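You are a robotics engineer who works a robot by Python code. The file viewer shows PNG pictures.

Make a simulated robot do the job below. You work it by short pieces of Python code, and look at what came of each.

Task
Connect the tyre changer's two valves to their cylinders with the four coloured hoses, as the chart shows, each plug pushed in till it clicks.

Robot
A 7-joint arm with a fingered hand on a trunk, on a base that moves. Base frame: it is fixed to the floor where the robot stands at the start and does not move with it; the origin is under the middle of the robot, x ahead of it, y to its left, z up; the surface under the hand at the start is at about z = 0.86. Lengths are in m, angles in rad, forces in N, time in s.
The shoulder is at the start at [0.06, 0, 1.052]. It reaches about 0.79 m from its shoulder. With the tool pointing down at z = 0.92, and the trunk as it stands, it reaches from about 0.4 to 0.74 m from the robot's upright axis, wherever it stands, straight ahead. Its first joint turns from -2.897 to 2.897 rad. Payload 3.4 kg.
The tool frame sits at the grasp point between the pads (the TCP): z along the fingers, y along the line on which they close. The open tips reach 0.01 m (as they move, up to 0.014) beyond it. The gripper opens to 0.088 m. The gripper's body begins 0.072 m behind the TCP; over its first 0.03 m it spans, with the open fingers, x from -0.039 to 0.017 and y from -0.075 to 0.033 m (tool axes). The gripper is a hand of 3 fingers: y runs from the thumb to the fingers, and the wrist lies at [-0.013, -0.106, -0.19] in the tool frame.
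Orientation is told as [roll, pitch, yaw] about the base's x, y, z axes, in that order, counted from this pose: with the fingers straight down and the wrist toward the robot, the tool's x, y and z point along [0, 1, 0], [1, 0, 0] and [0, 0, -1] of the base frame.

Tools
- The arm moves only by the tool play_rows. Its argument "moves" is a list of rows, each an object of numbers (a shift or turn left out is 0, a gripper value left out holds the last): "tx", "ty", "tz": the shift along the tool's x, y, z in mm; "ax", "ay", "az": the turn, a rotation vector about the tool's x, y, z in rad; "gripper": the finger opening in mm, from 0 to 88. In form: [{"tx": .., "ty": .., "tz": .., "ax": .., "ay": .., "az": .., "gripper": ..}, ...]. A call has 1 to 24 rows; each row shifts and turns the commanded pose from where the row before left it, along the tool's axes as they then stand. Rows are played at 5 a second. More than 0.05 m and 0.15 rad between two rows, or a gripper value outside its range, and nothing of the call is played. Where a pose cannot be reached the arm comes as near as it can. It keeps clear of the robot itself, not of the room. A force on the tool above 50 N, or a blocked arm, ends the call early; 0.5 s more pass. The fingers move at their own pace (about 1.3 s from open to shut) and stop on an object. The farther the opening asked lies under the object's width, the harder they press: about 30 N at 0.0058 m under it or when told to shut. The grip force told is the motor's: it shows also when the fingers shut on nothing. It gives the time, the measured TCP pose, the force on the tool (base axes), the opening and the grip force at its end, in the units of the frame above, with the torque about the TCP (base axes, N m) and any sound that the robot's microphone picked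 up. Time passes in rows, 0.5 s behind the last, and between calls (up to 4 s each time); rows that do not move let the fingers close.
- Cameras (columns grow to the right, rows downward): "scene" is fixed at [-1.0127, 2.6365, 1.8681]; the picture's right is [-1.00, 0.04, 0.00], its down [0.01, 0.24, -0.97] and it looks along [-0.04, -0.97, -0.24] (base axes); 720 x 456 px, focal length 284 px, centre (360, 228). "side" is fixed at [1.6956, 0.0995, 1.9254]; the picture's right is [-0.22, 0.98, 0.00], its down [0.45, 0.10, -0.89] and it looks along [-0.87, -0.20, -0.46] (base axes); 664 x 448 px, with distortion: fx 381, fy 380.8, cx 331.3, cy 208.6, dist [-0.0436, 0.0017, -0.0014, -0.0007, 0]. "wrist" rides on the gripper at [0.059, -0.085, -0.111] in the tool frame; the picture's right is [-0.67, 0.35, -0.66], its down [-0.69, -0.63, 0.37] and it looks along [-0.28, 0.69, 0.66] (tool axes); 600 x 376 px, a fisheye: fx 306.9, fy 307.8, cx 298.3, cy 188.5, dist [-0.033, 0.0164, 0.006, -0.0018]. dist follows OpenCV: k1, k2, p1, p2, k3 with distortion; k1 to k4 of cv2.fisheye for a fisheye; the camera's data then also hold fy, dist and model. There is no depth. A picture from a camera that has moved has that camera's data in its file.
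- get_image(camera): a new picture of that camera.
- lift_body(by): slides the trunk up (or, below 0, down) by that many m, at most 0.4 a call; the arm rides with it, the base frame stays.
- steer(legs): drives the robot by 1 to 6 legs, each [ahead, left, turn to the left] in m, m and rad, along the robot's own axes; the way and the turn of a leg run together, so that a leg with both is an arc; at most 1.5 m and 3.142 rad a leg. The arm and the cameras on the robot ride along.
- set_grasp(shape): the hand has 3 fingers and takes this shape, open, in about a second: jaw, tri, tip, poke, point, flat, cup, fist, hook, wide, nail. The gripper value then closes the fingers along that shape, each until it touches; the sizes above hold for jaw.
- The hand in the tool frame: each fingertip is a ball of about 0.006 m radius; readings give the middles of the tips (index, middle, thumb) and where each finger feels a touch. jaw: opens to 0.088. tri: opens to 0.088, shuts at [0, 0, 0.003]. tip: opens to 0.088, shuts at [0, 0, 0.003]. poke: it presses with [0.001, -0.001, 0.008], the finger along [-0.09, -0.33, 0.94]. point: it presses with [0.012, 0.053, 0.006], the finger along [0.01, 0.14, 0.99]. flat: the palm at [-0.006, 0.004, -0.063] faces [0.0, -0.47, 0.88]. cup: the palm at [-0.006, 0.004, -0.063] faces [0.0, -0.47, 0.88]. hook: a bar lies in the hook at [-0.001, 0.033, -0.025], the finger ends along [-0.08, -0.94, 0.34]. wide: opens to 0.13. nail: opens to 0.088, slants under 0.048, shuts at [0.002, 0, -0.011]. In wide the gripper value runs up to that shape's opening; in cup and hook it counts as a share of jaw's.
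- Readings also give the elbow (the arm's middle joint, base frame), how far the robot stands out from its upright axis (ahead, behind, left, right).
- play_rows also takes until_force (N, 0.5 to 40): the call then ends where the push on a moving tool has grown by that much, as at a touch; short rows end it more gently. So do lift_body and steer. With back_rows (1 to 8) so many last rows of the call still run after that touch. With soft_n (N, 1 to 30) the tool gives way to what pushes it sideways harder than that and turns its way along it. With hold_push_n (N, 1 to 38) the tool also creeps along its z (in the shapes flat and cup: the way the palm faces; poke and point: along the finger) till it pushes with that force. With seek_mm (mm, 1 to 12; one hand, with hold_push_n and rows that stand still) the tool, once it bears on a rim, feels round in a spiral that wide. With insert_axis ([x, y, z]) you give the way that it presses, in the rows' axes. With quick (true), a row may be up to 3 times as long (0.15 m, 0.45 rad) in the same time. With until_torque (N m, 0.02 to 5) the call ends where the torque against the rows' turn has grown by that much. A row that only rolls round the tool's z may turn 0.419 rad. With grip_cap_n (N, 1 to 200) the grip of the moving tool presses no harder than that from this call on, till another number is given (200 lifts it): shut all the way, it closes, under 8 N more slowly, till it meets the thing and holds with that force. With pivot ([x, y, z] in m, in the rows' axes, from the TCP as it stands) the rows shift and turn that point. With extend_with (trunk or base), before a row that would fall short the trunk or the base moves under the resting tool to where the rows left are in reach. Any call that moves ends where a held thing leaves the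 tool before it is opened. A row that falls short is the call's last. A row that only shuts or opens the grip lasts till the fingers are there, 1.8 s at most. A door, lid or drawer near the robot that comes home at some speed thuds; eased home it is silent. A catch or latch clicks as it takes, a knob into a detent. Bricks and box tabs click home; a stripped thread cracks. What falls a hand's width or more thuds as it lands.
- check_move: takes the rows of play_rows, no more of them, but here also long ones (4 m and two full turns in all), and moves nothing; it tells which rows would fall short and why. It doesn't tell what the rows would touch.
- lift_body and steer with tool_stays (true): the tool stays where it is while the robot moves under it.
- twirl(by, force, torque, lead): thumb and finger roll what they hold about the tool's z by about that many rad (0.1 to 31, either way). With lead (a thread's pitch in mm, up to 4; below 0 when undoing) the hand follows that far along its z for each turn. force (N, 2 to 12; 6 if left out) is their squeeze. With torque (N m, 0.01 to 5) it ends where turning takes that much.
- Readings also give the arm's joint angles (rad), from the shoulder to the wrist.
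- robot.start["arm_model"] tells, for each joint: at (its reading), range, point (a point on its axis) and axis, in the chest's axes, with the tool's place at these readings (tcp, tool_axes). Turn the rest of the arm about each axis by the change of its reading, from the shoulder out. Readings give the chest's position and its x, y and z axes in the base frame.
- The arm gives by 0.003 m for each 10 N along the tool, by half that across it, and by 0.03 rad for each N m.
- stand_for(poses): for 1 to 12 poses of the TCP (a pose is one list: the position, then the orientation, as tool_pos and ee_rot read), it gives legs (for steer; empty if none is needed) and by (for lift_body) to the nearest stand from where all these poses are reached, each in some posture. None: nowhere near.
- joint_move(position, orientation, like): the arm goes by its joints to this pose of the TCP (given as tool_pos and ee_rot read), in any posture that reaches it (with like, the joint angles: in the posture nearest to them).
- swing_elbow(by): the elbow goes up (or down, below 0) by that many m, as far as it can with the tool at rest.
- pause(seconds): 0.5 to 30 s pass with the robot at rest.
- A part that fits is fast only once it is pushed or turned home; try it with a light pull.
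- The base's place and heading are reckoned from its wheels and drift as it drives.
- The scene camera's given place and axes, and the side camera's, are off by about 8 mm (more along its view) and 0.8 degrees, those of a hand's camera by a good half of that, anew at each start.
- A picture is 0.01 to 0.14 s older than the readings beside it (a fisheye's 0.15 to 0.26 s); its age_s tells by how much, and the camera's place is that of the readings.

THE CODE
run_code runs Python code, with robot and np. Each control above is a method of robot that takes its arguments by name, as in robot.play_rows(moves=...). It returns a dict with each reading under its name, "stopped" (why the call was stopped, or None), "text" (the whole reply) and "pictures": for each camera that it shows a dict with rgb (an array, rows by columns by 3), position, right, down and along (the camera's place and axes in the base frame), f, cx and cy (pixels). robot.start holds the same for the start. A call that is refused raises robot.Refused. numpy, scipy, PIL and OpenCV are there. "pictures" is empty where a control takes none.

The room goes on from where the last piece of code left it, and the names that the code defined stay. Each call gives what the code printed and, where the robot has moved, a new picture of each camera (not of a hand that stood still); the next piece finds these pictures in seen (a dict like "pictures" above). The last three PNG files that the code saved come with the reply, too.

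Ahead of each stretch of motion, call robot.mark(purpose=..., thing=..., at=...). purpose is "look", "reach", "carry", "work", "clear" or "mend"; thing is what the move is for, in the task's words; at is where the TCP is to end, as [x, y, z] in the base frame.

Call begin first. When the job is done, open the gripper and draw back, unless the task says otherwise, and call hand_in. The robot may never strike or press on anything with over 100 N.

Request:
begin()

```text
The code runs in /workdir/runs/start0.
time_s: 0.0
tool_pos: [0.4858, 0.2751, 1.1128]
ee_rot: [-0.002, -0.002, -0.001]
contact_force: [-0.6, 0.3, 0.3]
moment: [-0.02, 0.01, -0.02]
finger_gap: 0.0874
grasp_force: 0.1
shape: jaw
fingertips: [[0.0045, 0.0491, 0.0021], [-0.0089, 0.0499, 0.0032], [0.001, -0.0505, 0.0012]]
joint angles: [1.525, -0.702, 1.649, 1.389, 0.546, 1.028, 0.258]
elbow: [0.0867, 0.1736, 1.2496]
trunk travel left (down, up): [-0.525, 0.065]
robot x, y, heading: [-0.0013, 0.0012, -0.0]
stands out: [0.551, 0.245, 0.352, 0.238]
chest position: [-0.0004, 0.0005, 1.0526]
chest axes: [[1.0, 0.0, 0.0004], [0.0, 1.0, -0.0012], [-0.0004, 0.0012, 1.0]]
at 0 s; pictures: scene, wrist, side
```

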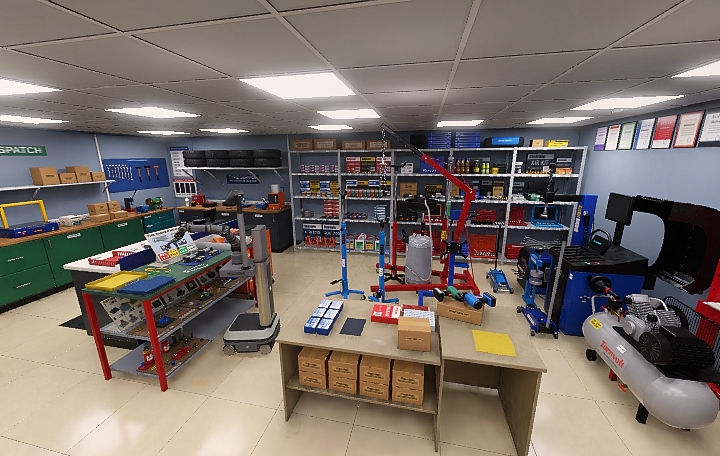

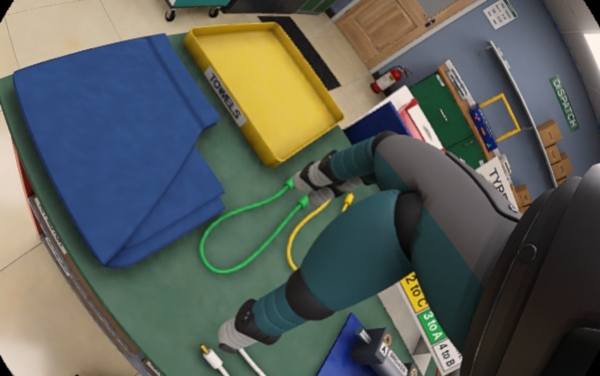

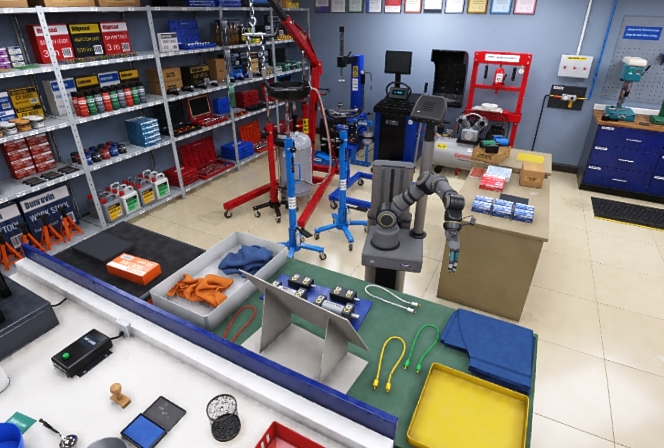

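```python
from PIL import Image
import cv2, json
print(robot.start.keys())
print({k:v for k,v in robot.start.items() if k not in ('pictures','text')})
P=robot.start['pictures']
for k,p in P.items():
    print(k,{a:b for a,b in p.items() if a!='rgb'})
def crop(p,box,s,name):
    im=Image.fromarray(p['rgb'] if isinstance(p,dict) else p).crop(box)
    im=im.resize((im.width*s,im.height*s),Image.LANCZOS); im.save(name); return im
crop(P['side'],(200,240,480,420),5,'a.png')
crop(P['scene'],(80,200,280,330),6,'b.png')
crop(P['wrist'],(0,0,600,376),2,'c.png')
```

```text
dict_keys(['stopped', 'text', 'time_s', 'tool_pos', 'ee_rot', 'contact_force', 'moment', 'finger_gap', 'grasp_force', 'shape', 'fingertips', 'joint angles', 'elbow', 'trunk travel left (down, up)', 'robot x, y, heading', 'stands out', 'chest position', 'chest axes', 'pictures', 'arm_model'])
{'stopped': None, 'time_s': 0.0, 'tool_pos': [0.4858, 0.2751, 1.1128], 'ee_rot': [-0.002, -0.002, -0.001], 'contact_force': [-0.6, 0.3, 0.3], 'moment': [-0.02, 0.01, -0.02], 'finger_gap': 0.0874, 'grasp_force': 0.1, 'shape': 'jaw', 'fingertips': [[0.0045, 0.0491, 0.0021], [-0.0089, 0.0499, 0.0032], [0.001, -0.0505, 0.0012]], 'joint angles': [1.525, -0.702, 1.649, 1.389, 0.546, 1.028, 0.258], 'elbow': [0.0867, 0.1736, 1.2496], 'trunk travel left (down, up)': [-0.525, 0.065], 'robot x, y, heading': [-0.0013, 0.0012, -0.0], 'stands out': [0.551, 0.245, 0.352, 0.238], 'chest position': [-0.0004, 0.0005, 1.0526], 'chest axes': [[1.0, 0.0, 0.0004], [0.0, 1.0, -0.0012], [-0.0004, 0.0012, 1.0]], 'arm_model': {'at': [1.52612, -0.7011, 1.65021, 1.38981, 0.54716, 1.02835, 0.25796], 'range': [[-2.86234, 2.86234], [-1.46608, 2.05949], [-2.56563, 2.56563], [0.03491, 2.56563], [-2.86234, 2.86234], [-2.00713, 2.00713], [-3.00197, 3.00197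]], 'point': [[0.0604, -0.001, -0.1532], [0.0605, -0.0012, 0.0003], [0.0582, 0.0491, 0.0601], [0.0871, 0.1699, 0.1977], [0.1766, 0.2127, 0.2325], [0.3819, 0.259, 0.2509], [0.424, 0.2592, 0.195]], 'axis': [[-0.0004, 0.0012, -1.0], [0.999, 0.0446, -0.0004], [-0.0285, 0.6435, 0.7649], [-0.1135, 0.7582, -0.6421], [0.9718, 0.2191, 0.087], [-0.2044, 0.967, -0.1521], [0.6023, 0.0018, -0.7983]], 'slides': [False, False, False, False, False, False, False], 'tcp': [0.4879, 0.2721, 0.0611], 'tool_axes': [[-0.0008, 1.0, 0.0017], [1.0, 0.0008, 0.0006], [0.0006, 0.0017, -1.0]]}}
scene {'position': array([-1.0127,  2.6365,  1.8681]), 'right': array([-0.9991,  0.0435,  0.    ]), 'down': array([ 0.0102,  0.2351, -0.9719]), 'along': array([-0.0422, -0.971 , -0.2353]), 'f': 284.1, 'cx': 360.0, 'cy': 228.0, 'age_s': 0.087}
wrist {'position': array([0.4027, 0.3333, 1.2236]), 'right': array([ 0.3488, -0.6691,  0.6562]), 'down': array([-0.6293, -0.6861, -0.3651]), 'along': array([ 0.6944, -0.2856, -0.6604]), 'f': 306.9, 'cx': 298.3, 'cy': 188.5, 'fy': 307.8, 'dist': array([-0.033 ,  0.0164,  0.006 , -0.0018]), 'model': 'fisheye', 'age_s': 0.178}
side {'position': array([1.6956, 0.0995, 1.9254]), 'right': array([-0.2215,  0.9752,  0.    ]), 'down': array([ 0.4489,  0.102 , -0.8877]), 'along': array([-0.8657, -0.1966, -0.4603]), 'f': 381.0, 'cx': 331.3, 'cy': 208.6, 'fy': 380.8, 'dist': array([-0.0436,  0.0017, -0.0014, -0.0007,  0.    ]), 'model': 'radial', 'age_s': 0.056}
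at 0 s; pictures: a.png, b.png, c.png
```

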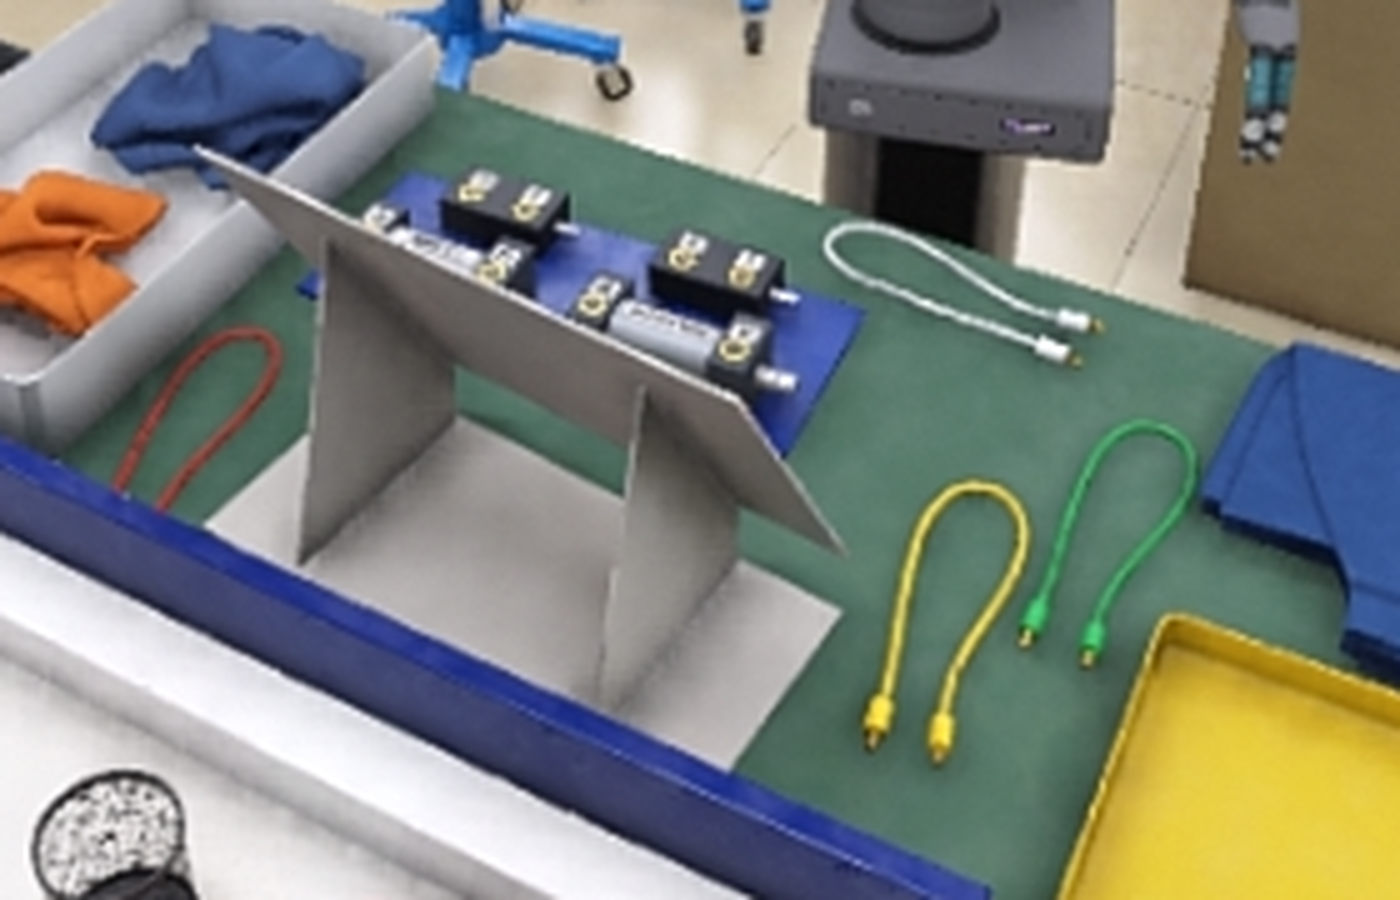

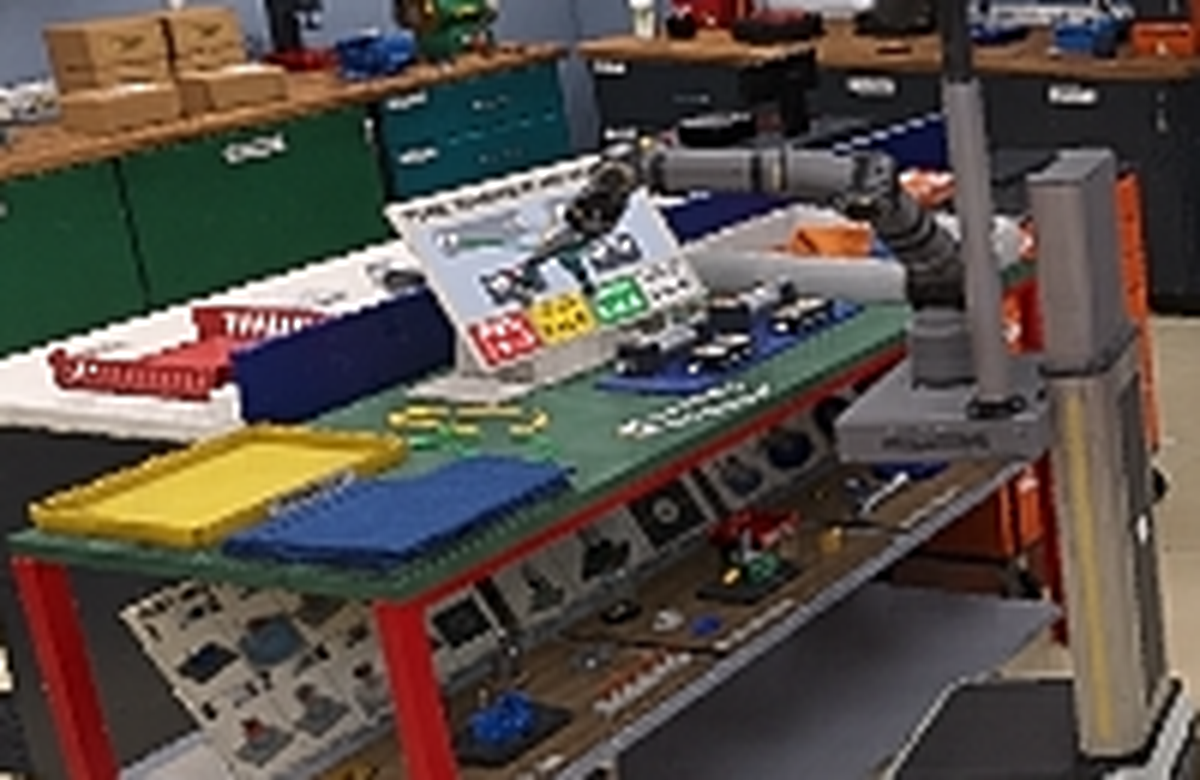

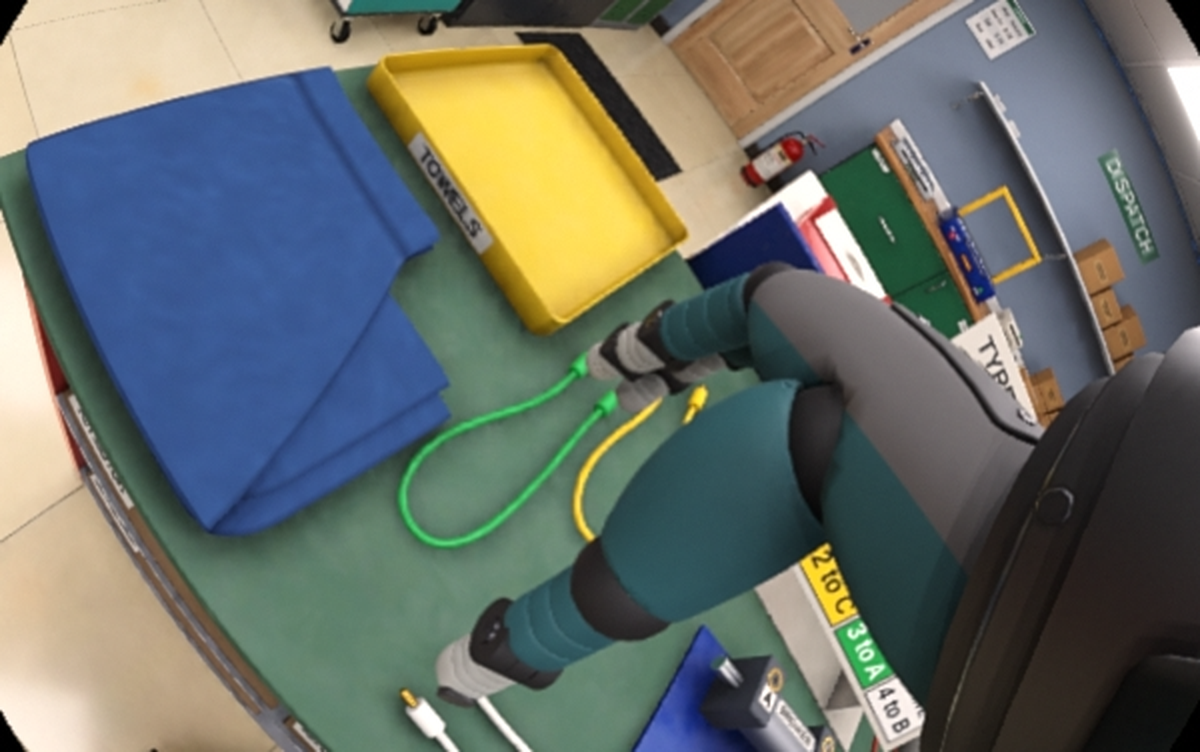

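```python
from scipy.spatial.transform import Rotation as Rot
from PIL import ImageDraw
R0=np.array([[0,1,0],[1,0,0],[0,0,-1.]]).T
def Rof(e): return Rot.from_euler('xyz',e).as_matrix()@R0
def eof(R): return Rot.from_matrix(R@R0.T).as_euler('xyz')
def camR(p): 
    M=np.array([p['right'],p['down'],p['along']]); u,s,vt=np.linalg.svd(M); return u@vt
def proj(p,X):
    X=np.asarray(X,float); sh=X.shape[:-1]
    c=(X.reshape(-1,3)-p['position'])@camR(p).T
    m=p.get('model'); fx=p['f']; fy=p.get('fy',fx)
    if m=='fisheye':
        r=np.hypot(c[:,0],c[:,1]); th=np.arctan2(r,c[:,2]); k=p['dist']
        td=th*(1+k[0]*th**2+k[1]*th**4+k[2]*th**6+k[3]*th**8)
        x=c[:,0]/np.maximum(r,1e-9)*td; y=c[:,1]/np.maximum(r,1e-9)*td
        bad=th>1.5; x[bad]=-99;y[bad]=-99
    else:
        x=c[:,0]/c[:,2]; y=c[:,1]/c[:,2]
        if m=='radial':
            k1,k2,p1,p2,k3=p['dist']; r2=x*x+y*y; g=1+k1*r2+k2*r2**2+k3*r2**3
            x,y=x*g+2*p1*x*y+p2*(r2+2*x*x), y*g+p1*(r2+2*y*y)+2*p2*x*y
    return np.stack([fx*x+p['cx'],fy*y+p['cy']],-1).reshape(sh+(2,))
def ray(p,uv):
    u,v=uv; m=p.get('model'); fx=p['f']; fy=p.get('fy',fx)
    x=(u-p['cx'])/fx; y=(v-p['cy'])/fy
    if m=='fisheye':
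        td=np.hypot(x,y); th=td; k=p['dist']
        for i in range(30): th=td/(1+k[0]*th**2+k[1]*th**4+k[2]*th**6+k[3]*th**8)
        d=np.array([x/max(td,1e-9)*np.sin(th),y/max(td,1e-9)*np.sin(th),np.cos(th)])
    elif m=='radial':
        K=np.array([[fx,0,p['cx']],[0,fy,p['cy']],[0,0,1]])
        q=cv2.undistortPoints(np.array([[[u,v]]],float),K,np.array(p['dist']))[0,0]; d=np.array([q[0],q[1],1])
    else: d=np.array([x,y,1])
    d=camR(p).T@d; return d/np.linalg.norm(d)
def onz(p,uv,z):
    d=ray(p,uv); return p['position']+d*(z-p['position'][2])/d[2]
def tri(obs):
    A=np.zeros((3,3));b=np.zeros(3)
    for p,uv in obs:
        d=ray(p,uv); M=np.eye(3)-np.outer(d,d); A+=M;b+=M@p['position']
    X=np.linalg.solve(A,b); return X,[np.round(proj(p,X)-uv,1) for p,uv in obs]
def top(p,z,xr,yr,res,name=None,grid=0.05):
    xs=np.arange(xr[1],xr[0],-res); ys=np.arange(yr[1],yr[0],-res)
    X,Y=np.meshgrid(xs,ys,indexing='ij'); uv=proj(p,np.stack([X,Y,np.full_like(X,z)],-1)).astype(np.float32)
    im=Image.fromarray(cv2.remap(p['rgb'],uv[...,0],uv[...,1],cv2.INTER_CUBIC))
    if grid:
        d=ImageDraw.Draw(im,'RGBA')
        for x in np.arange(np.ceil(xr[0]/grid)*grid,xr[1],grid):
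            r=(xr[1]-x)/res; d.line([(0,r),(im.width,r)],fill=(255,255,255,60)); d.text((2,r),'%.3f'%x,fill=(255,255,0))
        for y in np.arange(np.ceil(yr[0]/grid)*grid,yr[1],grid):
            c=(yr[1]-y)/res; d.line([(c,0),(c,im.height)],fill=(255,255,255,60)); d.text((c,2),'%.3f'%y,fill=(255,255,0))
    if name: im.save(name)
    return im
top(P['side'],0.86,(0.2,1.0),(-0.7,0.6),0.001,'a.png')
top(P['wrist'],0.86,(0.2,1.0),(-0.7,0.6),0.001,'b.png')
crop(P['scene'],(140,220,210,270),16,'c.png')
```

```text
at 0 s; pictures: a.png, b.png, c.png
```

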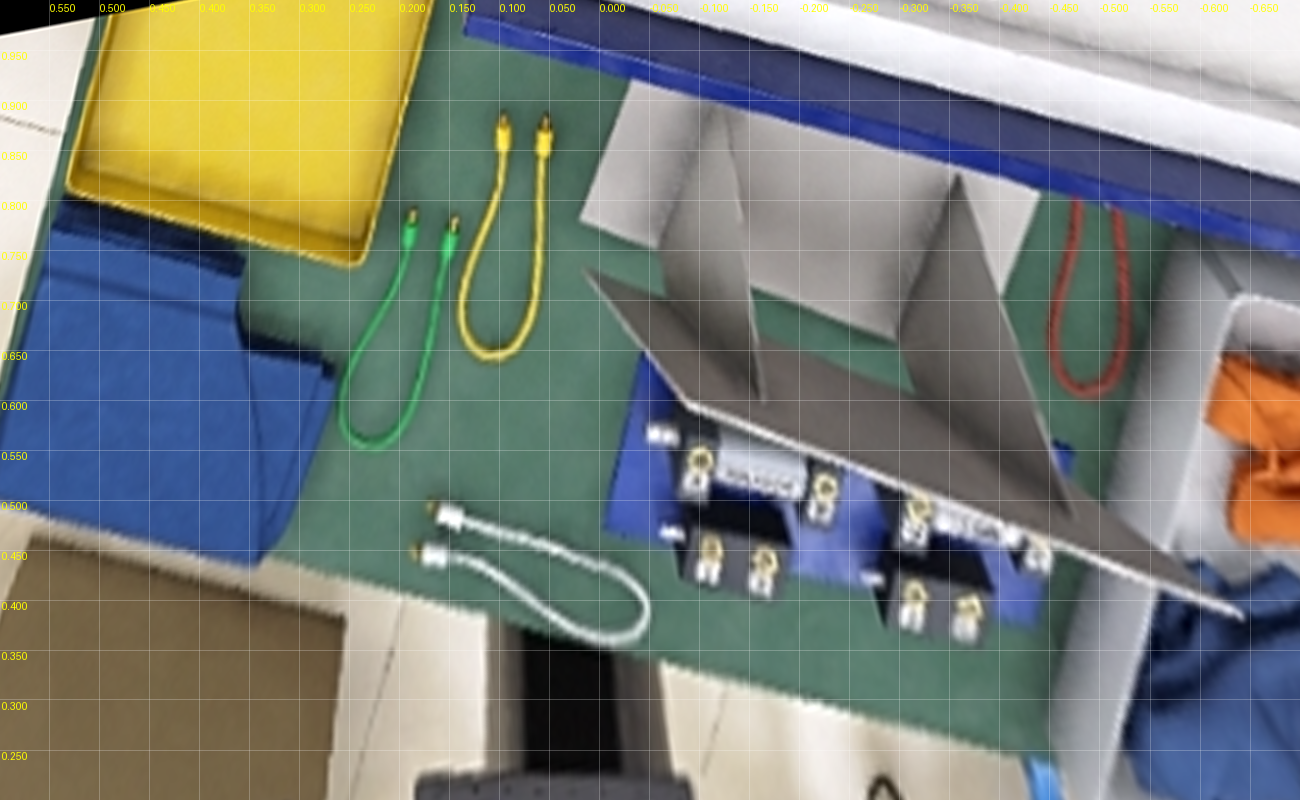

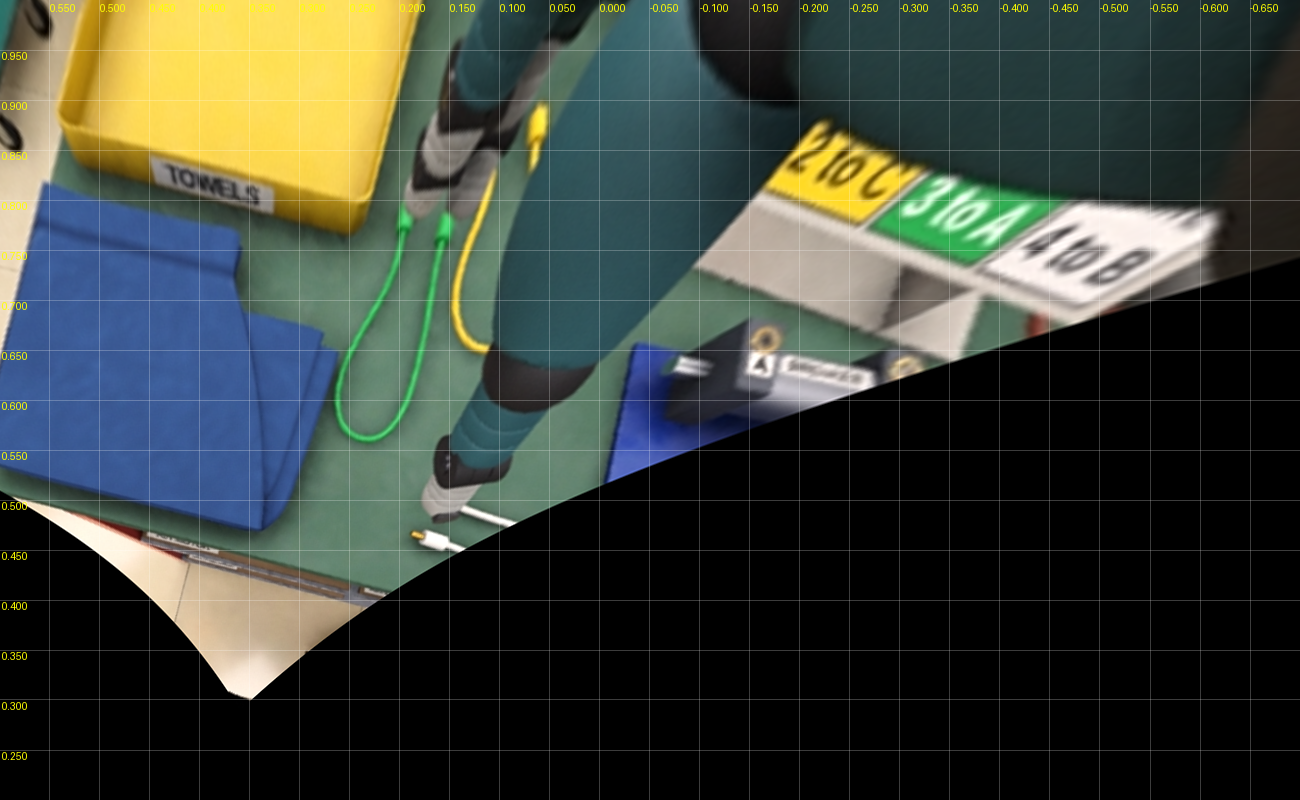

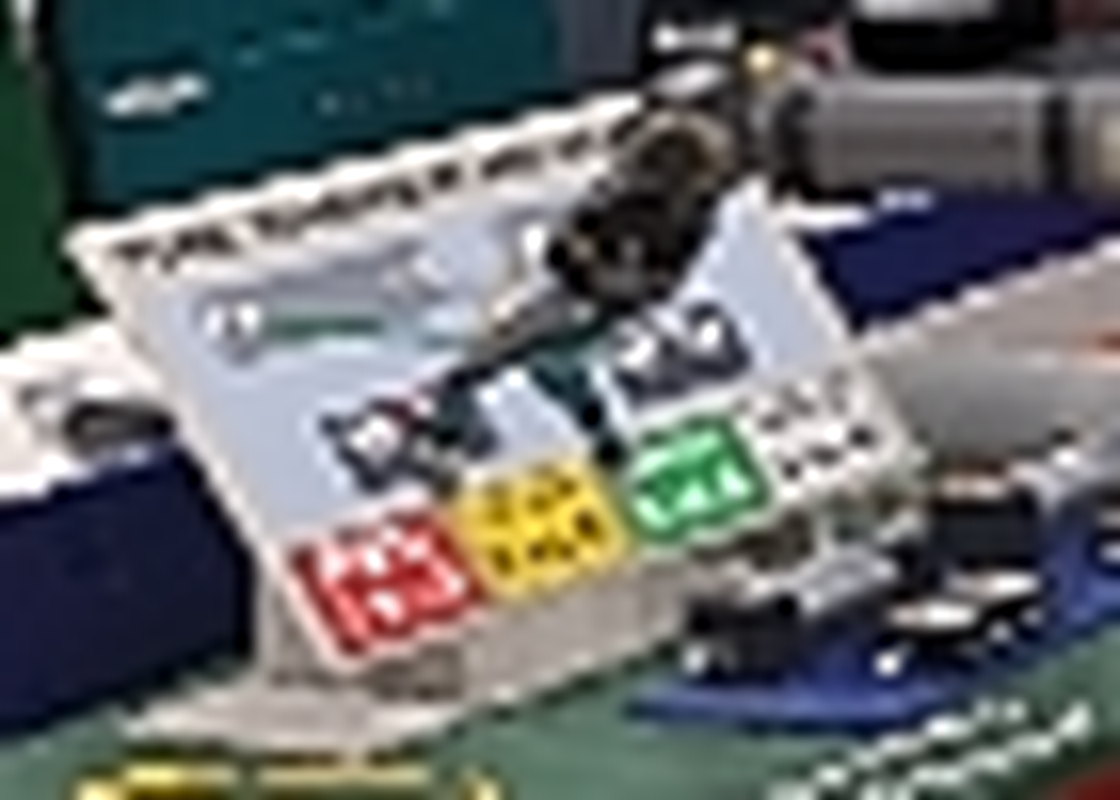

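```python
def avg(cam,n=8):
    ps=[robot.get_image(camera=cam) for i in range(n)]
    ps=[q['pictures'][cam] if 'pictures' in q else q for q in ps]
    p=dict(ps[-1]); p['rgb']=np.clip(np.mean([q['rgb'].astype(float) for q in ps],0)+.5,0,255).astype(np.uint8); return p
r=robot.get_image(camera='side'); print(r.keys(), r.get('text'))
S0=avg('side',4); C0=avg('scene',4)
crop(C0,(70,200,310,400),5,'a.png')
crop(S0,(255,262,375,332),11,'b.png')
crop(S0,(330,80,500,330),4,'c.png')
```

```text
dict_keys(['stopped', 'text', 'taken', 'pictures']) taken
at 0 s; pictures: a.png, b.png, c.png
```

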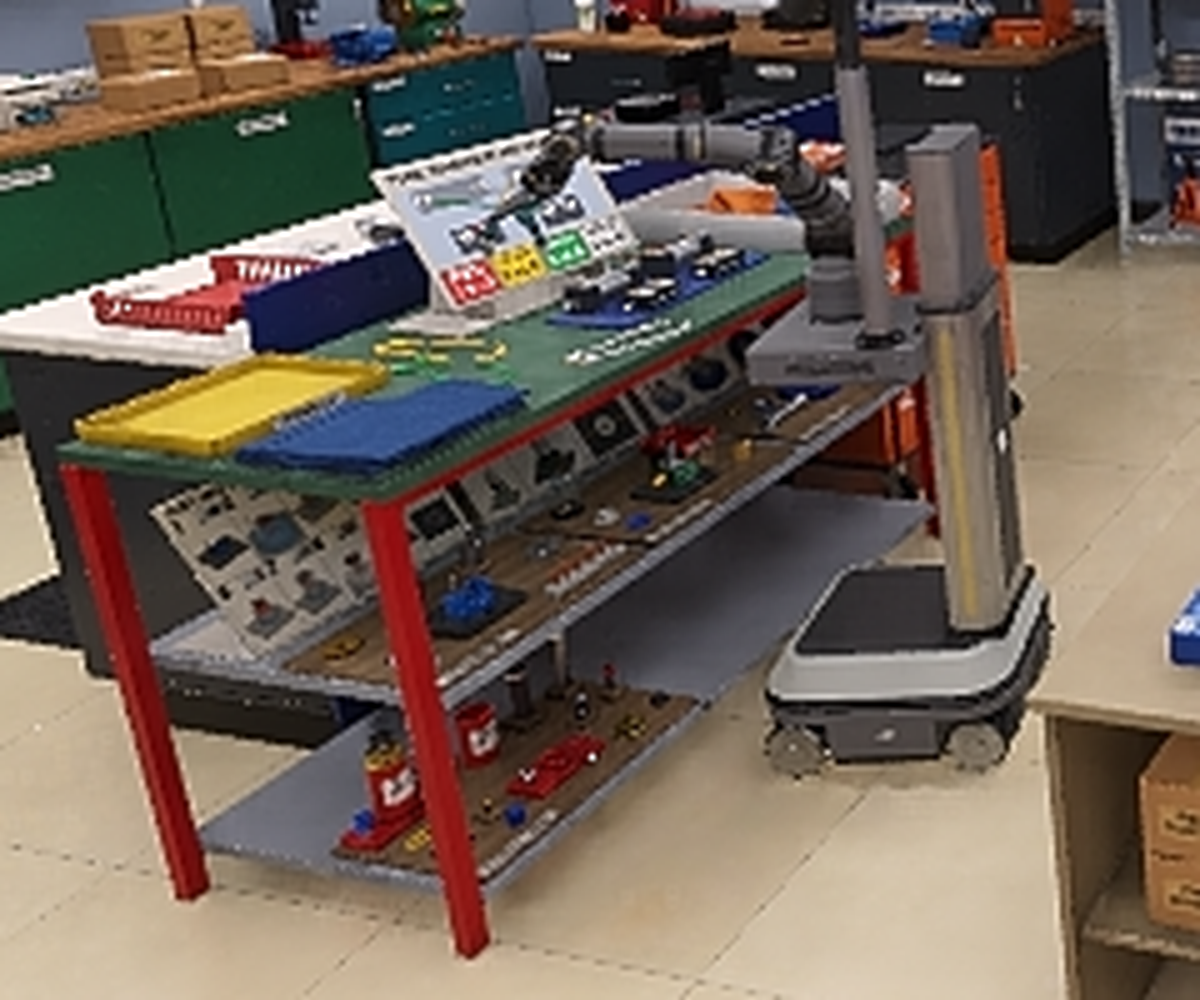

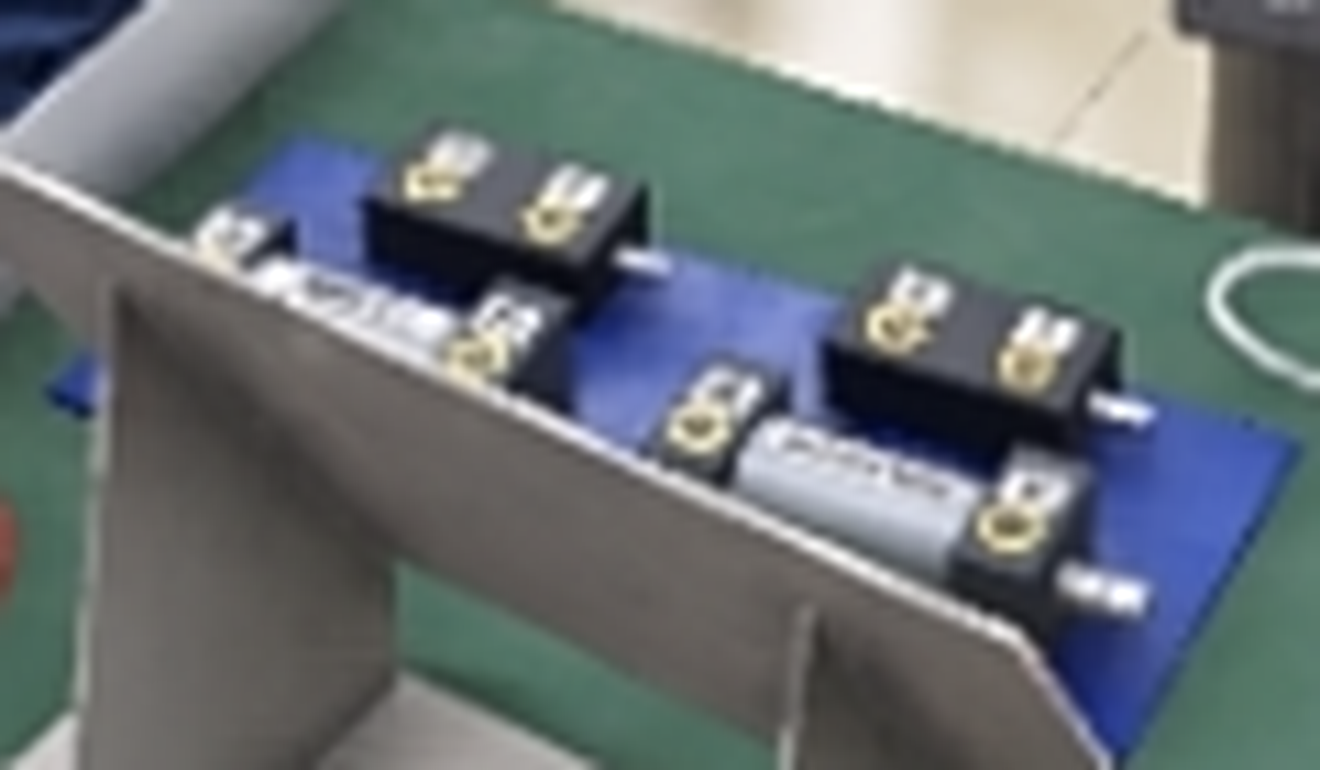

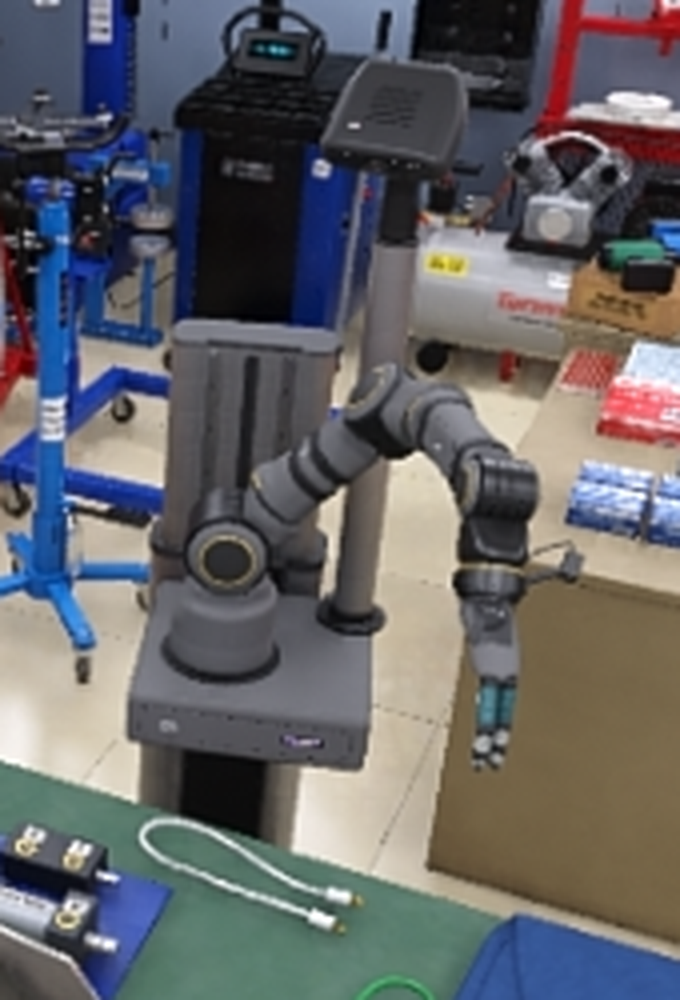

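```python
W0=avg('wrist',4)
def cp(box,s,x,y): return np.array([box[0]+(x+.5)/s-.5,box[1]+(y+.5)/s-.5])
b=(255,262)
sp={'A':cp(b,11,1010,526),'B':cp(b,11,698,426),'C':cp(b,11,478,358),'D':cp(b,11,222,258),'1':cp(b,11,1026,366),'2':cp(b,11,896,326),'3':cp(b,11,550,218),'4':cp(b,11,433,181)}
wA=cp((0,0),2,775,678); wB=cp((0,0),2,829,744)
print('A',tri([(S0,sp['A']),(W0,wA)])); print('B',tri([(S0,sp['B']),(W0,wB)]))
# plugs
b2=(200,240)
print('green',tri([(S0,cp(b2,5,1037,612)),(W0,cp((0,0),2,606,403))]))
print('white',tri([(S0,cp(b2,5,1075,321)),(W0,cp((0,0),2,427,718))]))
print('yellow',tri([(S0,cp(b2,5,879,716)),(W0,cp((0,0),2,697,402))]))
b3=(70,200)
print('bench corner',onz(C0,cp(b3,5,385,488),0.86),onz(C0,cp(b3,5,60,447),0.86))
print('leg foot',onz(C0,cp(b3,5,470,958),0),onz(C0,cp(b3,5,490,945),0), onz(C0,cp(b3,5,935,540),0))
print('wheels',onz(C0,cp(b3,5,797,778),0),onz(C0,cp(b3,5,975,772),0))
for z in (0.1,0.12,0.15): print('shelf',z,onz(C0,cp(b3,5,490,885),z),onz(C0,cp(b3,5,930,505),z))
print('base front',onz(C0,cp(b3,5,765,695),0.15))
print('chart TL',tri([(S0,cp(b2,5,742,400)),(C0,cp(b3,5,372,172))]))
print('chart BL',tri([(S0,cp(b2,5,848,552)),(C0,cp(b3,5,452,311))]))
print('chart TR',onz(S0,cp(b2,5,198,150),1.13))
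print('chest corner',tri([(S0,cp((330,80),4,365,730)),(C0,cp(b3,5,750,355))]))
for k,v in sp.items(): print(k,onz(S0,v,0.915))
print('edge',onz(S0,cp(b2,5,440,88),0.86),onz(S0,cp(b2,5,1280,350),0.86))
```

```text
A (array([ 0.61557196, -0.08442262,  0.92443894]), [array([0.8, 1.2]), array([2.2, 1.8])])
B (array([ 0.59207705, -0.2015341 ,  0.92567655]), [array([0.6, 1.3]), array([2.1, 1.6])])
green (array([0.76184308, 0.15604794, 0.86809937]), [array([1.2, 0.6]), array([1.6, 1.8])])
white (array([0.45853916, 0.16805725, 0.86917166]), [array([0.3, 0.2]), array([0.8, 0.9])])
yellow (array([0.86424111, 0.06027008, 0.86343696]), [array([1. , 0.7]), array([1.3, 1.3])])
bench corner [0.50500358 0.61545558 0.86      ] [1.11919247 0.449793   0.86      ]
leg foot [5.27389862e-01 5.98070798e-01 2.22044605e-16] [0.51113862 0.5713005  0.        ] [ 1.80501806e-01 -7.52619679e-01 -2.22044605e-16]
wheels [ 1.65894656e-01  1.68502394e-01 -2.22044605e-16] [-1.77920775e-01  1.65776058e-01 -2.22044605e-16]
shelf 0.1 [0.50815617 0.55034367 0.1       ] [ 0.18447706 -0.75174614  0.1       ]
shelf 0.12 [0.49095289 0.57394138 0.12      ] [ 0.1709351  -0.71341973  0.12      ]
shelf 0.15 [0.46514797 0.60933796 0.15      ] [ 0.15062216 -0.65593012  0.15      ]
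base front [0.23290351 0.1154283  0.15      ]
chart TL (array([ 0.91335196, -0.03443546,  1.17756607]), [array([-1.3, -2.8]), array([-0.7,  0.7])])
chart BL (array([0.77469508, 0.01839444, 0.91921236]), [array([-0.9, -1.8]), array([-0.6,  0.5])])
chart TR [ 0.72015409 -0.45007522  1.13      ]
chest corner (array([0.15712338, 0.18052004, 0.88140881]), [array([-0.9, -2. ]), array([-0.7,  0.9])])
A [ 0.59965883 -0.09025035  0.915     ]
B [ 0.5733713 -0.2090744  0.915    ]
C [ 0.5553704  -0.29695506  0.915     ]
D [ 0.52193472 -0.40846093  0.915     ]
1 [ 0.51524301 -0.10044772  0.915     ]
2 [ 0.50370831 -0.15152217  0.915     ]
3 [ 0.47087366 -0.29427619  0.915     ]
4 [ 0.45902494 -0.34499321  0.915     ]
edge [ 0.24211932 -0.44926048  0.86      ] [0.44671843 0.33125427 0.86      ]
at 0 s; pictures: none, as the robot has not moved
```

```python
from scipy.optimize import least_squares
AM=robot.start['arm_model']
q_at=np.array(AM['at']); QR=np.array(AM['range']); JP=np.array(AM['point']); JA=np.array(AM['axis']); JA/=np.linalg.norm(JA,axis=1)[:,None]
Tcp0=np.array(AM['tcp']); u_,s_,vt_=np.linalg.svd(np.array(AM['tool_axes']).T); TR0=u_@vt_
def rod(a,t):
    K=np.array([[0,-a[2],a[1]],[a[2],0,-a[0]],[-a[1],a[0],0]]); return np.eye(3)+np.sin(t)*K+(1-np.cos(t))*K@K
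def Rz(t): return rod([0,0,1.],t)
def fk(q,full=False):
    R=np.eye(3);t=np.zeros(3);pts=[];ax=[]
    for i in range(7):
        pts.append(R@JP[i]+t); ax.append(R@JA[i])
        Ri=rod(JA[i],q[i]-q_at[i]); ti=JP[i]-Ri@JP[i]
        t=R@ti+t; R=R@Ri
    if full: return R@Tcp0+t,R@TR0,np.array(pts),np.array(ax)
    return R@Tcp0+t,R@TR0
def ik(p,R,q0,base=(0,0,0,1.0526),it=80):
    B=Rz(base[2]); pl=B.T@(np.array(p)-[base[0],base[1],base[3]]); Rl=B.T@R
    q=np.array(q0,float)
    for i in range(it):
        x,Rr,pts,ax=fk(q,True)
        e=np.r_[pl-x,0.25*Rot.from_matrix(Rl@Rr.T).as_rotvec()]
        if np.linalg.norm(e)<1e-4: break
        J=np.r_[np.cross(ax,x-pts).T,0.25*ax.T]
        free=np.ones(7,bool)
        for k in range(2):
            Jf=J*free; dq=Jf.T@np.linalg.solve(Jf@Jf.T+2e-4*np.eye(6),e)
            hit=((q<=QR[:,0]+1e-6)&(dq<0))|((q>=QR[:,1]-1e-6)&(dq>0))
            if not hit.any(): break
            free&=~hit
        dq*=min(1,0.3/max(np.abs(dq).max(),1e-9))
        q=np.clip(q+dq,QR[:,0],QR[:,1])
    return q,np.linalg.norm(e),B@pts[3]+[base[0],base[1],base[3]]
PHI=-0.257; U=np.array([np.cos(PHI),np.sin(PHI),0]); V=np.array([-np.sin(PHI),np.cos(PHI),0]); Z=np.array([0,0,1.])
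def bw(u,v,z): return U*u+V*v+Z*z
def wb(p): return np.array([p@U,p@V,p[2]])
def hd(t): return np.array([np.cos(t),np.sin(t),0])
def Rpick(az,al,opt):
    a=hd(az); z=-Z*np.cos(al)+a*np.sin(al); e=a*np.cos(al)+Z*np.sin(al); x=e if opt==2 else -e
    return np.array([x,np.cross(z,x),z]).T
def Rins(az,al,opt):
    h=hd(az); z=-Z*np.sin(al)+h*np.cos(al); e=-Z*np.cos(al)-h*np.sin(al); x=e if opt==2 else -e
    return np.array([x,np.cross(z,x),z]).T
rng=np.random.default_rng(0)
def best(p,R,base,n=12,q0=None):
    out=[]
    for k in range(n):
        s=(q_at if q0 is None else q0) if k==0 else rng.uniform(QR[:,0]*.8,QR[:,1]*.8)
        q,e,el=ik(p,R,s,base)
        if e<1e-3: out.append((np.minimum(q-QR[:,0],QR[:,1]-q).min(),q,el,k))
    return out
al=np.radians(40)
for bu,bv in ((0,0),(0.07,0.1)):
    bp=bw(bu,bv,0); base=(bp[0],bp[1],PHI if bu else 0,1.0526)
    print('base',bu,bv)
    for nm,p,az in (('white',bw(.4,.279,.868),1.33),('green',bw(.697,.344,.868),-0.12),('yellow',bw(.82,.277,.868),-0.02)):
        for opt in (1,2):
            o=best(p,Rpick(az,al,opt),base); print(nm,opt,len(o),[(np.round(x[1],1),np.round(x[2],2)) for x in o[:1]])
    for nm,p in (('A',bw(.617,.074,.935)),('D',bw(.617,-.25,.935)),('1',bw(.533,.044,.935)),('4',bw(.533,-.207,.935))):
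        for opt in (1,2):
            print(nm,opt,[(d,len(best(p,Rins(PHI+np.radians(d),al,opt),base,6))) for d in (-135,-90,-45,0,45,90,135)])
```

```text
base 0 0
white 1 11 [(array([ 0.7,  1.5,  1.4,  1.4, -0.5,  1.4, -2.6]), array([ 0.28, -0.14,  1.08]))]
white 2 8 [(array([ 2.3, -0.4,  2.5,  2.4, -0.5, -0.6,  1.4]), array([0.17, 0.09, 1.28]))]
green 1 0 []
green 2 0 []
yellow 1 0 []
yellow 2 0 []
A 1 [(-135, 0), (-90, 0), (-45, 0), (0, 4), (45, 5), (90, 4), (135, 0)]
A 2 [(-135, 0), (-90, 2), (-45, 6), (0, 3), (45, 4), (90, 0), (135, 0)]
D 1 [(-135, 0), (-90, 0), (-45, 3), (0, 4), (45, 2), (90, 0), (135, 0)]
D 2 [(-135, 0), (-90, 5), (-45, 4), (0, 4), (45, 0), (90, 0), (135, 0)]
1 1 [(-135, 0), (-90, 0), (-45, 2), (0, 4), (45, 6), (90, 5), (135, 1)]
1 2 [(-135, 3), (-90, 5), (-45, 6), (0, 4), (45, 4), (90, 0), (135, 0)]
4 1 [(-135, 0), (-90, 0), (-45, 6), (0, 6), (45, 3), (90, 3), (135, 0)]
4 2 [(-135, 3), (-90, 5), (-45, 5), (0, 6), (45, 0), (90, 0), (135, 0)]
base 0.07 0.1
white 1 10 [(array([ 2. , -1. ,  2. ,  1.9,  1.2,  1.9,  2.3]), array([0.33, 0.22, 1.17]))]
white 2 0 []
green 1 6 [(array([ 2.5, -1. ,  2.6,  1.4,  1.8,  0.8, -2.8]), array([0.37, 0.13, 1.17]))]
green 2 10 [(array([ 2. , -1.5,  1.9,  1. ,  0.3,  1. ,  2.3]), array([0.34, 0.25, 1.07]))]
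yellow 1 0 []
yellow 2 0 []
A 1 [(-135, 0), (-90, 0), (-45, 6), (0, 4), (45, 5), (90, 6), (135, 3)]
A 2 [(-135, 6), (-90, 4), (-45, 6), (0, 5), (45, 6), (90, 0), (135, 0)]
D 1 [(-135, 0), (-90, 0), (-45, 5), (0, 6), (45, 3), (90, 0), (135, 0)]
D 2 [(-135, 3), (-90, 5), (-45, 5), (0, 4), (45, 0), (90, 0), (135, 0)]
1 1 [(-135, 0), (-90, 5), (-45, 5), (0, 4), (45, 4), (90, 4), (135, 2)]
1 2 [(-135, 4), (-90, 4), (-45, 4), (0, 5), (45, 3), (90, 0), (135, 0)]
4 1 [(-135, 0), (-90, 3), (-45, 6), (0, 4), (45, 4), (90, 5), (135, 0)]
4 2 [(-135, 5), (-90, 5), (-45, 6), (0, 5), (45, 0), (90, 0), (135, 0)]
at 0 s; pictures: none, as the robot has not moved
```

```python
from scipy.spatial.transform import Slerp
from scipy.interpolate import PchipInterpolator, CubicSpline
import pickle
ST=dict(robot.start); LOG=[]; FR=[]
def pose(): return np.array(ST['tool_pos'],float),Rof(ST['ee_rot'])
def upd(r,show=True):
    global ST
    ST={**ST,**{k:v for k,v in r.items() if k!='pictures'}}; LOG.append({k:v for k,v in r.items() if k!='pictures'})
    if show: print(r['text'])
    return r
def rows_from(poses,start=None,grips=None):
    p,R=pose() if start is None else start; rows=[]
    for i,(p2,R2) in enumerate(poses):
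        t=R.T@(p2-p)*1000; a=Rot.from_matrix(R.T@R2).as_rotvec()
        row=dict(tx=float(t[0]),ty=float(t[1]),tz=float(t[2]),ax=float(a[0]),ay=float(a[1]),az=float(a[2]))
        if grips is not None and grips[i] is not None: row['gripper']=float(grips[i])
        rows.append(row); p,R=p2,R2
    return rows
def curve(wps,step=0.035,astep=0.13,start=None,n=None,ease=True):
    """smooth path through way poses, eased at both ends"""
    s0=pose() if start is None else start
    ps=np.array([s0[0]]+[w[0] for w in wps]); Rs=Rot.from_matrix([s0[1]]+[w[1] for w in wps])
    d=[max(np.linalg.norm(ps[i+1]-ps[i])/step,(Rs[i].inv()*Rs[i+1]).magnitude()/astep,1e-3) for i in range(len(ps)-1)]
    t=np.r_[0,np.cumsum(d)]; f=PchipInterpolator(t,ps) if len(t)>2 else (lambda x: ps[0]+np.outer(x/t[-1],ps[1]-ps[0])); sl=Slerp(t,Rs)
    tt=np.linspace(0,t[-1],400); pp=f(tt); rr=sl(tt)
    c=np.r_[0,np.cumsum(np.maximum(np.linalg.norm(np.diff(pp,axis=0),axis=1)/step,(rr[:-1].inv()*rr[1:]).magnitude()/astep))]
    N=n or int(np.ceil(c[-1]+(1.0 if ease and c[-1]>1 else 0)))
    N=max(N,1); w=np.ones(N)
    if ease and N>2: w[0]=w[-1]=0.5
    x=np.clip(np.interp(np.cumsum(w)/w.sum()*c[-1],c,tt),0,t[-1])
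    return list(zip(f(x),sl(x).as_matrix()))
def play(poses,grip=None,show=True,start=None,**kw):
    g=None
    if grip is not None: g=grip if isinstance(grip,(list,np.ndarray)) else [grip]*len(poses)
    rows=rows_from(poses,start,g)
    for i in range(0,len(rows),24):
        r=upd(robot.play_rows(moves=rows[i:i+24],**kw),show and (i+24>=len(rows)))
        if r['stopped']: print('STOPPED',r['stopped']); break
    p,R=pose(); print('off mm',np.round((p-poses[-1][0])*1000,1),'rot',np.round(Rot.from_matrix(R@poses[-1][1].T).as_rotvec(),3))
    return r
def check(poses):
    if len(poses)>24: poses=[poses[i] for i in np.unique(np.round(np.linspace(0,len(poses)-1,24)).astype(int))]
    r=robot.check_move(moves=rows_from(poses)); print(r['text']); return r
def snap(n=3):
    p=avg('wrist',n); p['tp'],p['tR']=pose(); p['st']=dict(ST); FR.append(p); return p
W0['tp'],W0['tR']=pose(); W0['st']=dict(ST); FR.append(W0)
al=np.radians(40)
Rw=Rpick(1.33,al,2); pw=np.array([0.497,0.152,0.868])
path=curve([(pw+[0,-0.01,0.10],Rw)])
print(len(path)); check(path)
```

```text
7
every row is in reach
fingertips at the last pose, as now bent (base frame): [[0.548, 0.134, 0.969], [0.546, 0.124, 0.959], [0.45, 0.153, 0.967]]
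at 0 s; pictures: scene, wrist, side
```

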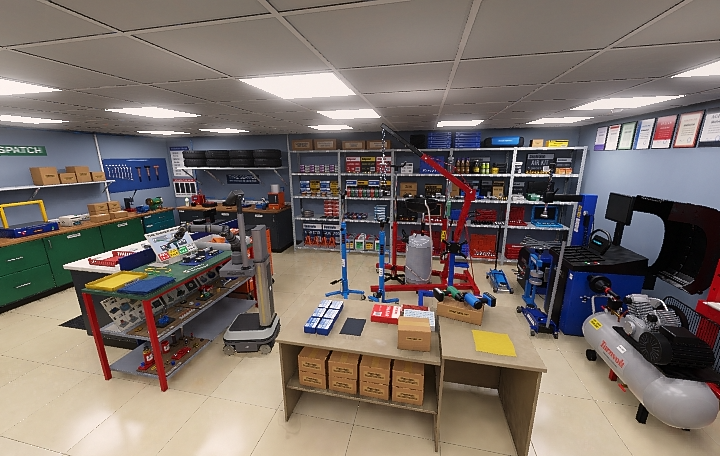

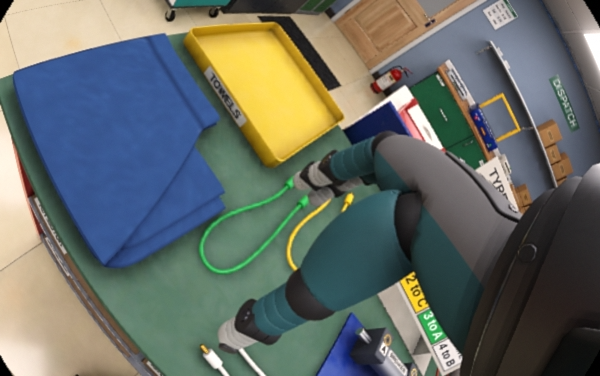

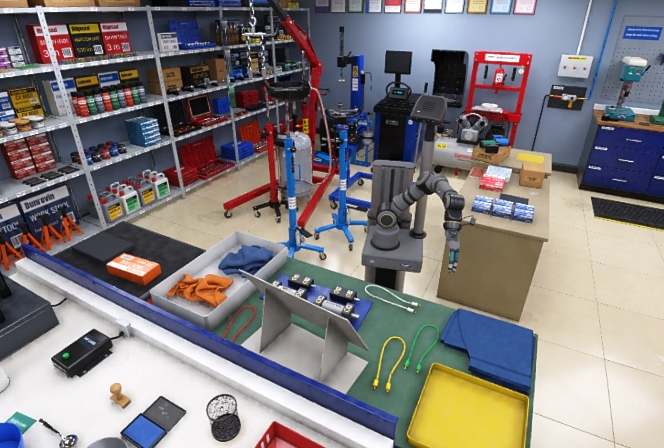

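```python
robot.mark(purpose='reach',thing='white hose, first plug',at=pw.tolist())
n=len(path)
play(path,grip=list(np.linspace(80,30,n)))
F1=snap()
crop(F1,(0,0,600,376),2,'a.png')
top(F1,0.868,(0.35,0.95),(-0.2,0.4),0.0005,'b.png')
```

```text
time_s: 2.3
tool_pos: [0.4981, 0.1421, 0.9663]
ee_rot: [0.701, 0.003, -0.241]
contact_force: [-0.1, 0.0, 0.0]
moment: [-0.07, -0.02, 0.0]
finger_gap: 0.0289
grasp_force: 0.1
shape: jaw
fingertips: [[0.0054, 0.0189, 0.0032], [-0.0078, 0.0217, 0.0028], [-0.0003, -0.0191, 0.0025]]
joint angles: [2.047, -0.237, 2.124, 2.25, 1.932, 0.454, -1.084]
elbow: [0.1209, 0.0607, 1.3012]
joints allow a turn about the tool's z of: [0.0, -2.618]
trunk travel left (down, up): [-0.525, 0.065]
robot x, y, heading: [-0.0013, 0.0012, -0.0]
stands out: [0.545, 0.245, 0.24, 0.238]
chest position: [-0.0003, 0.0, 1.0524]
chest axes: [[1.0, 0.0, 0.0004], [0.0, 1.0, -0.0007], [-0.0004, 0.0007, 1.0]]
off mm [ 1.1  0.1 -1.7] rot [ 0.004  0.002 -0.   ]
at 2 s; pictures: scene, wrist, side, a.png, b.png
```

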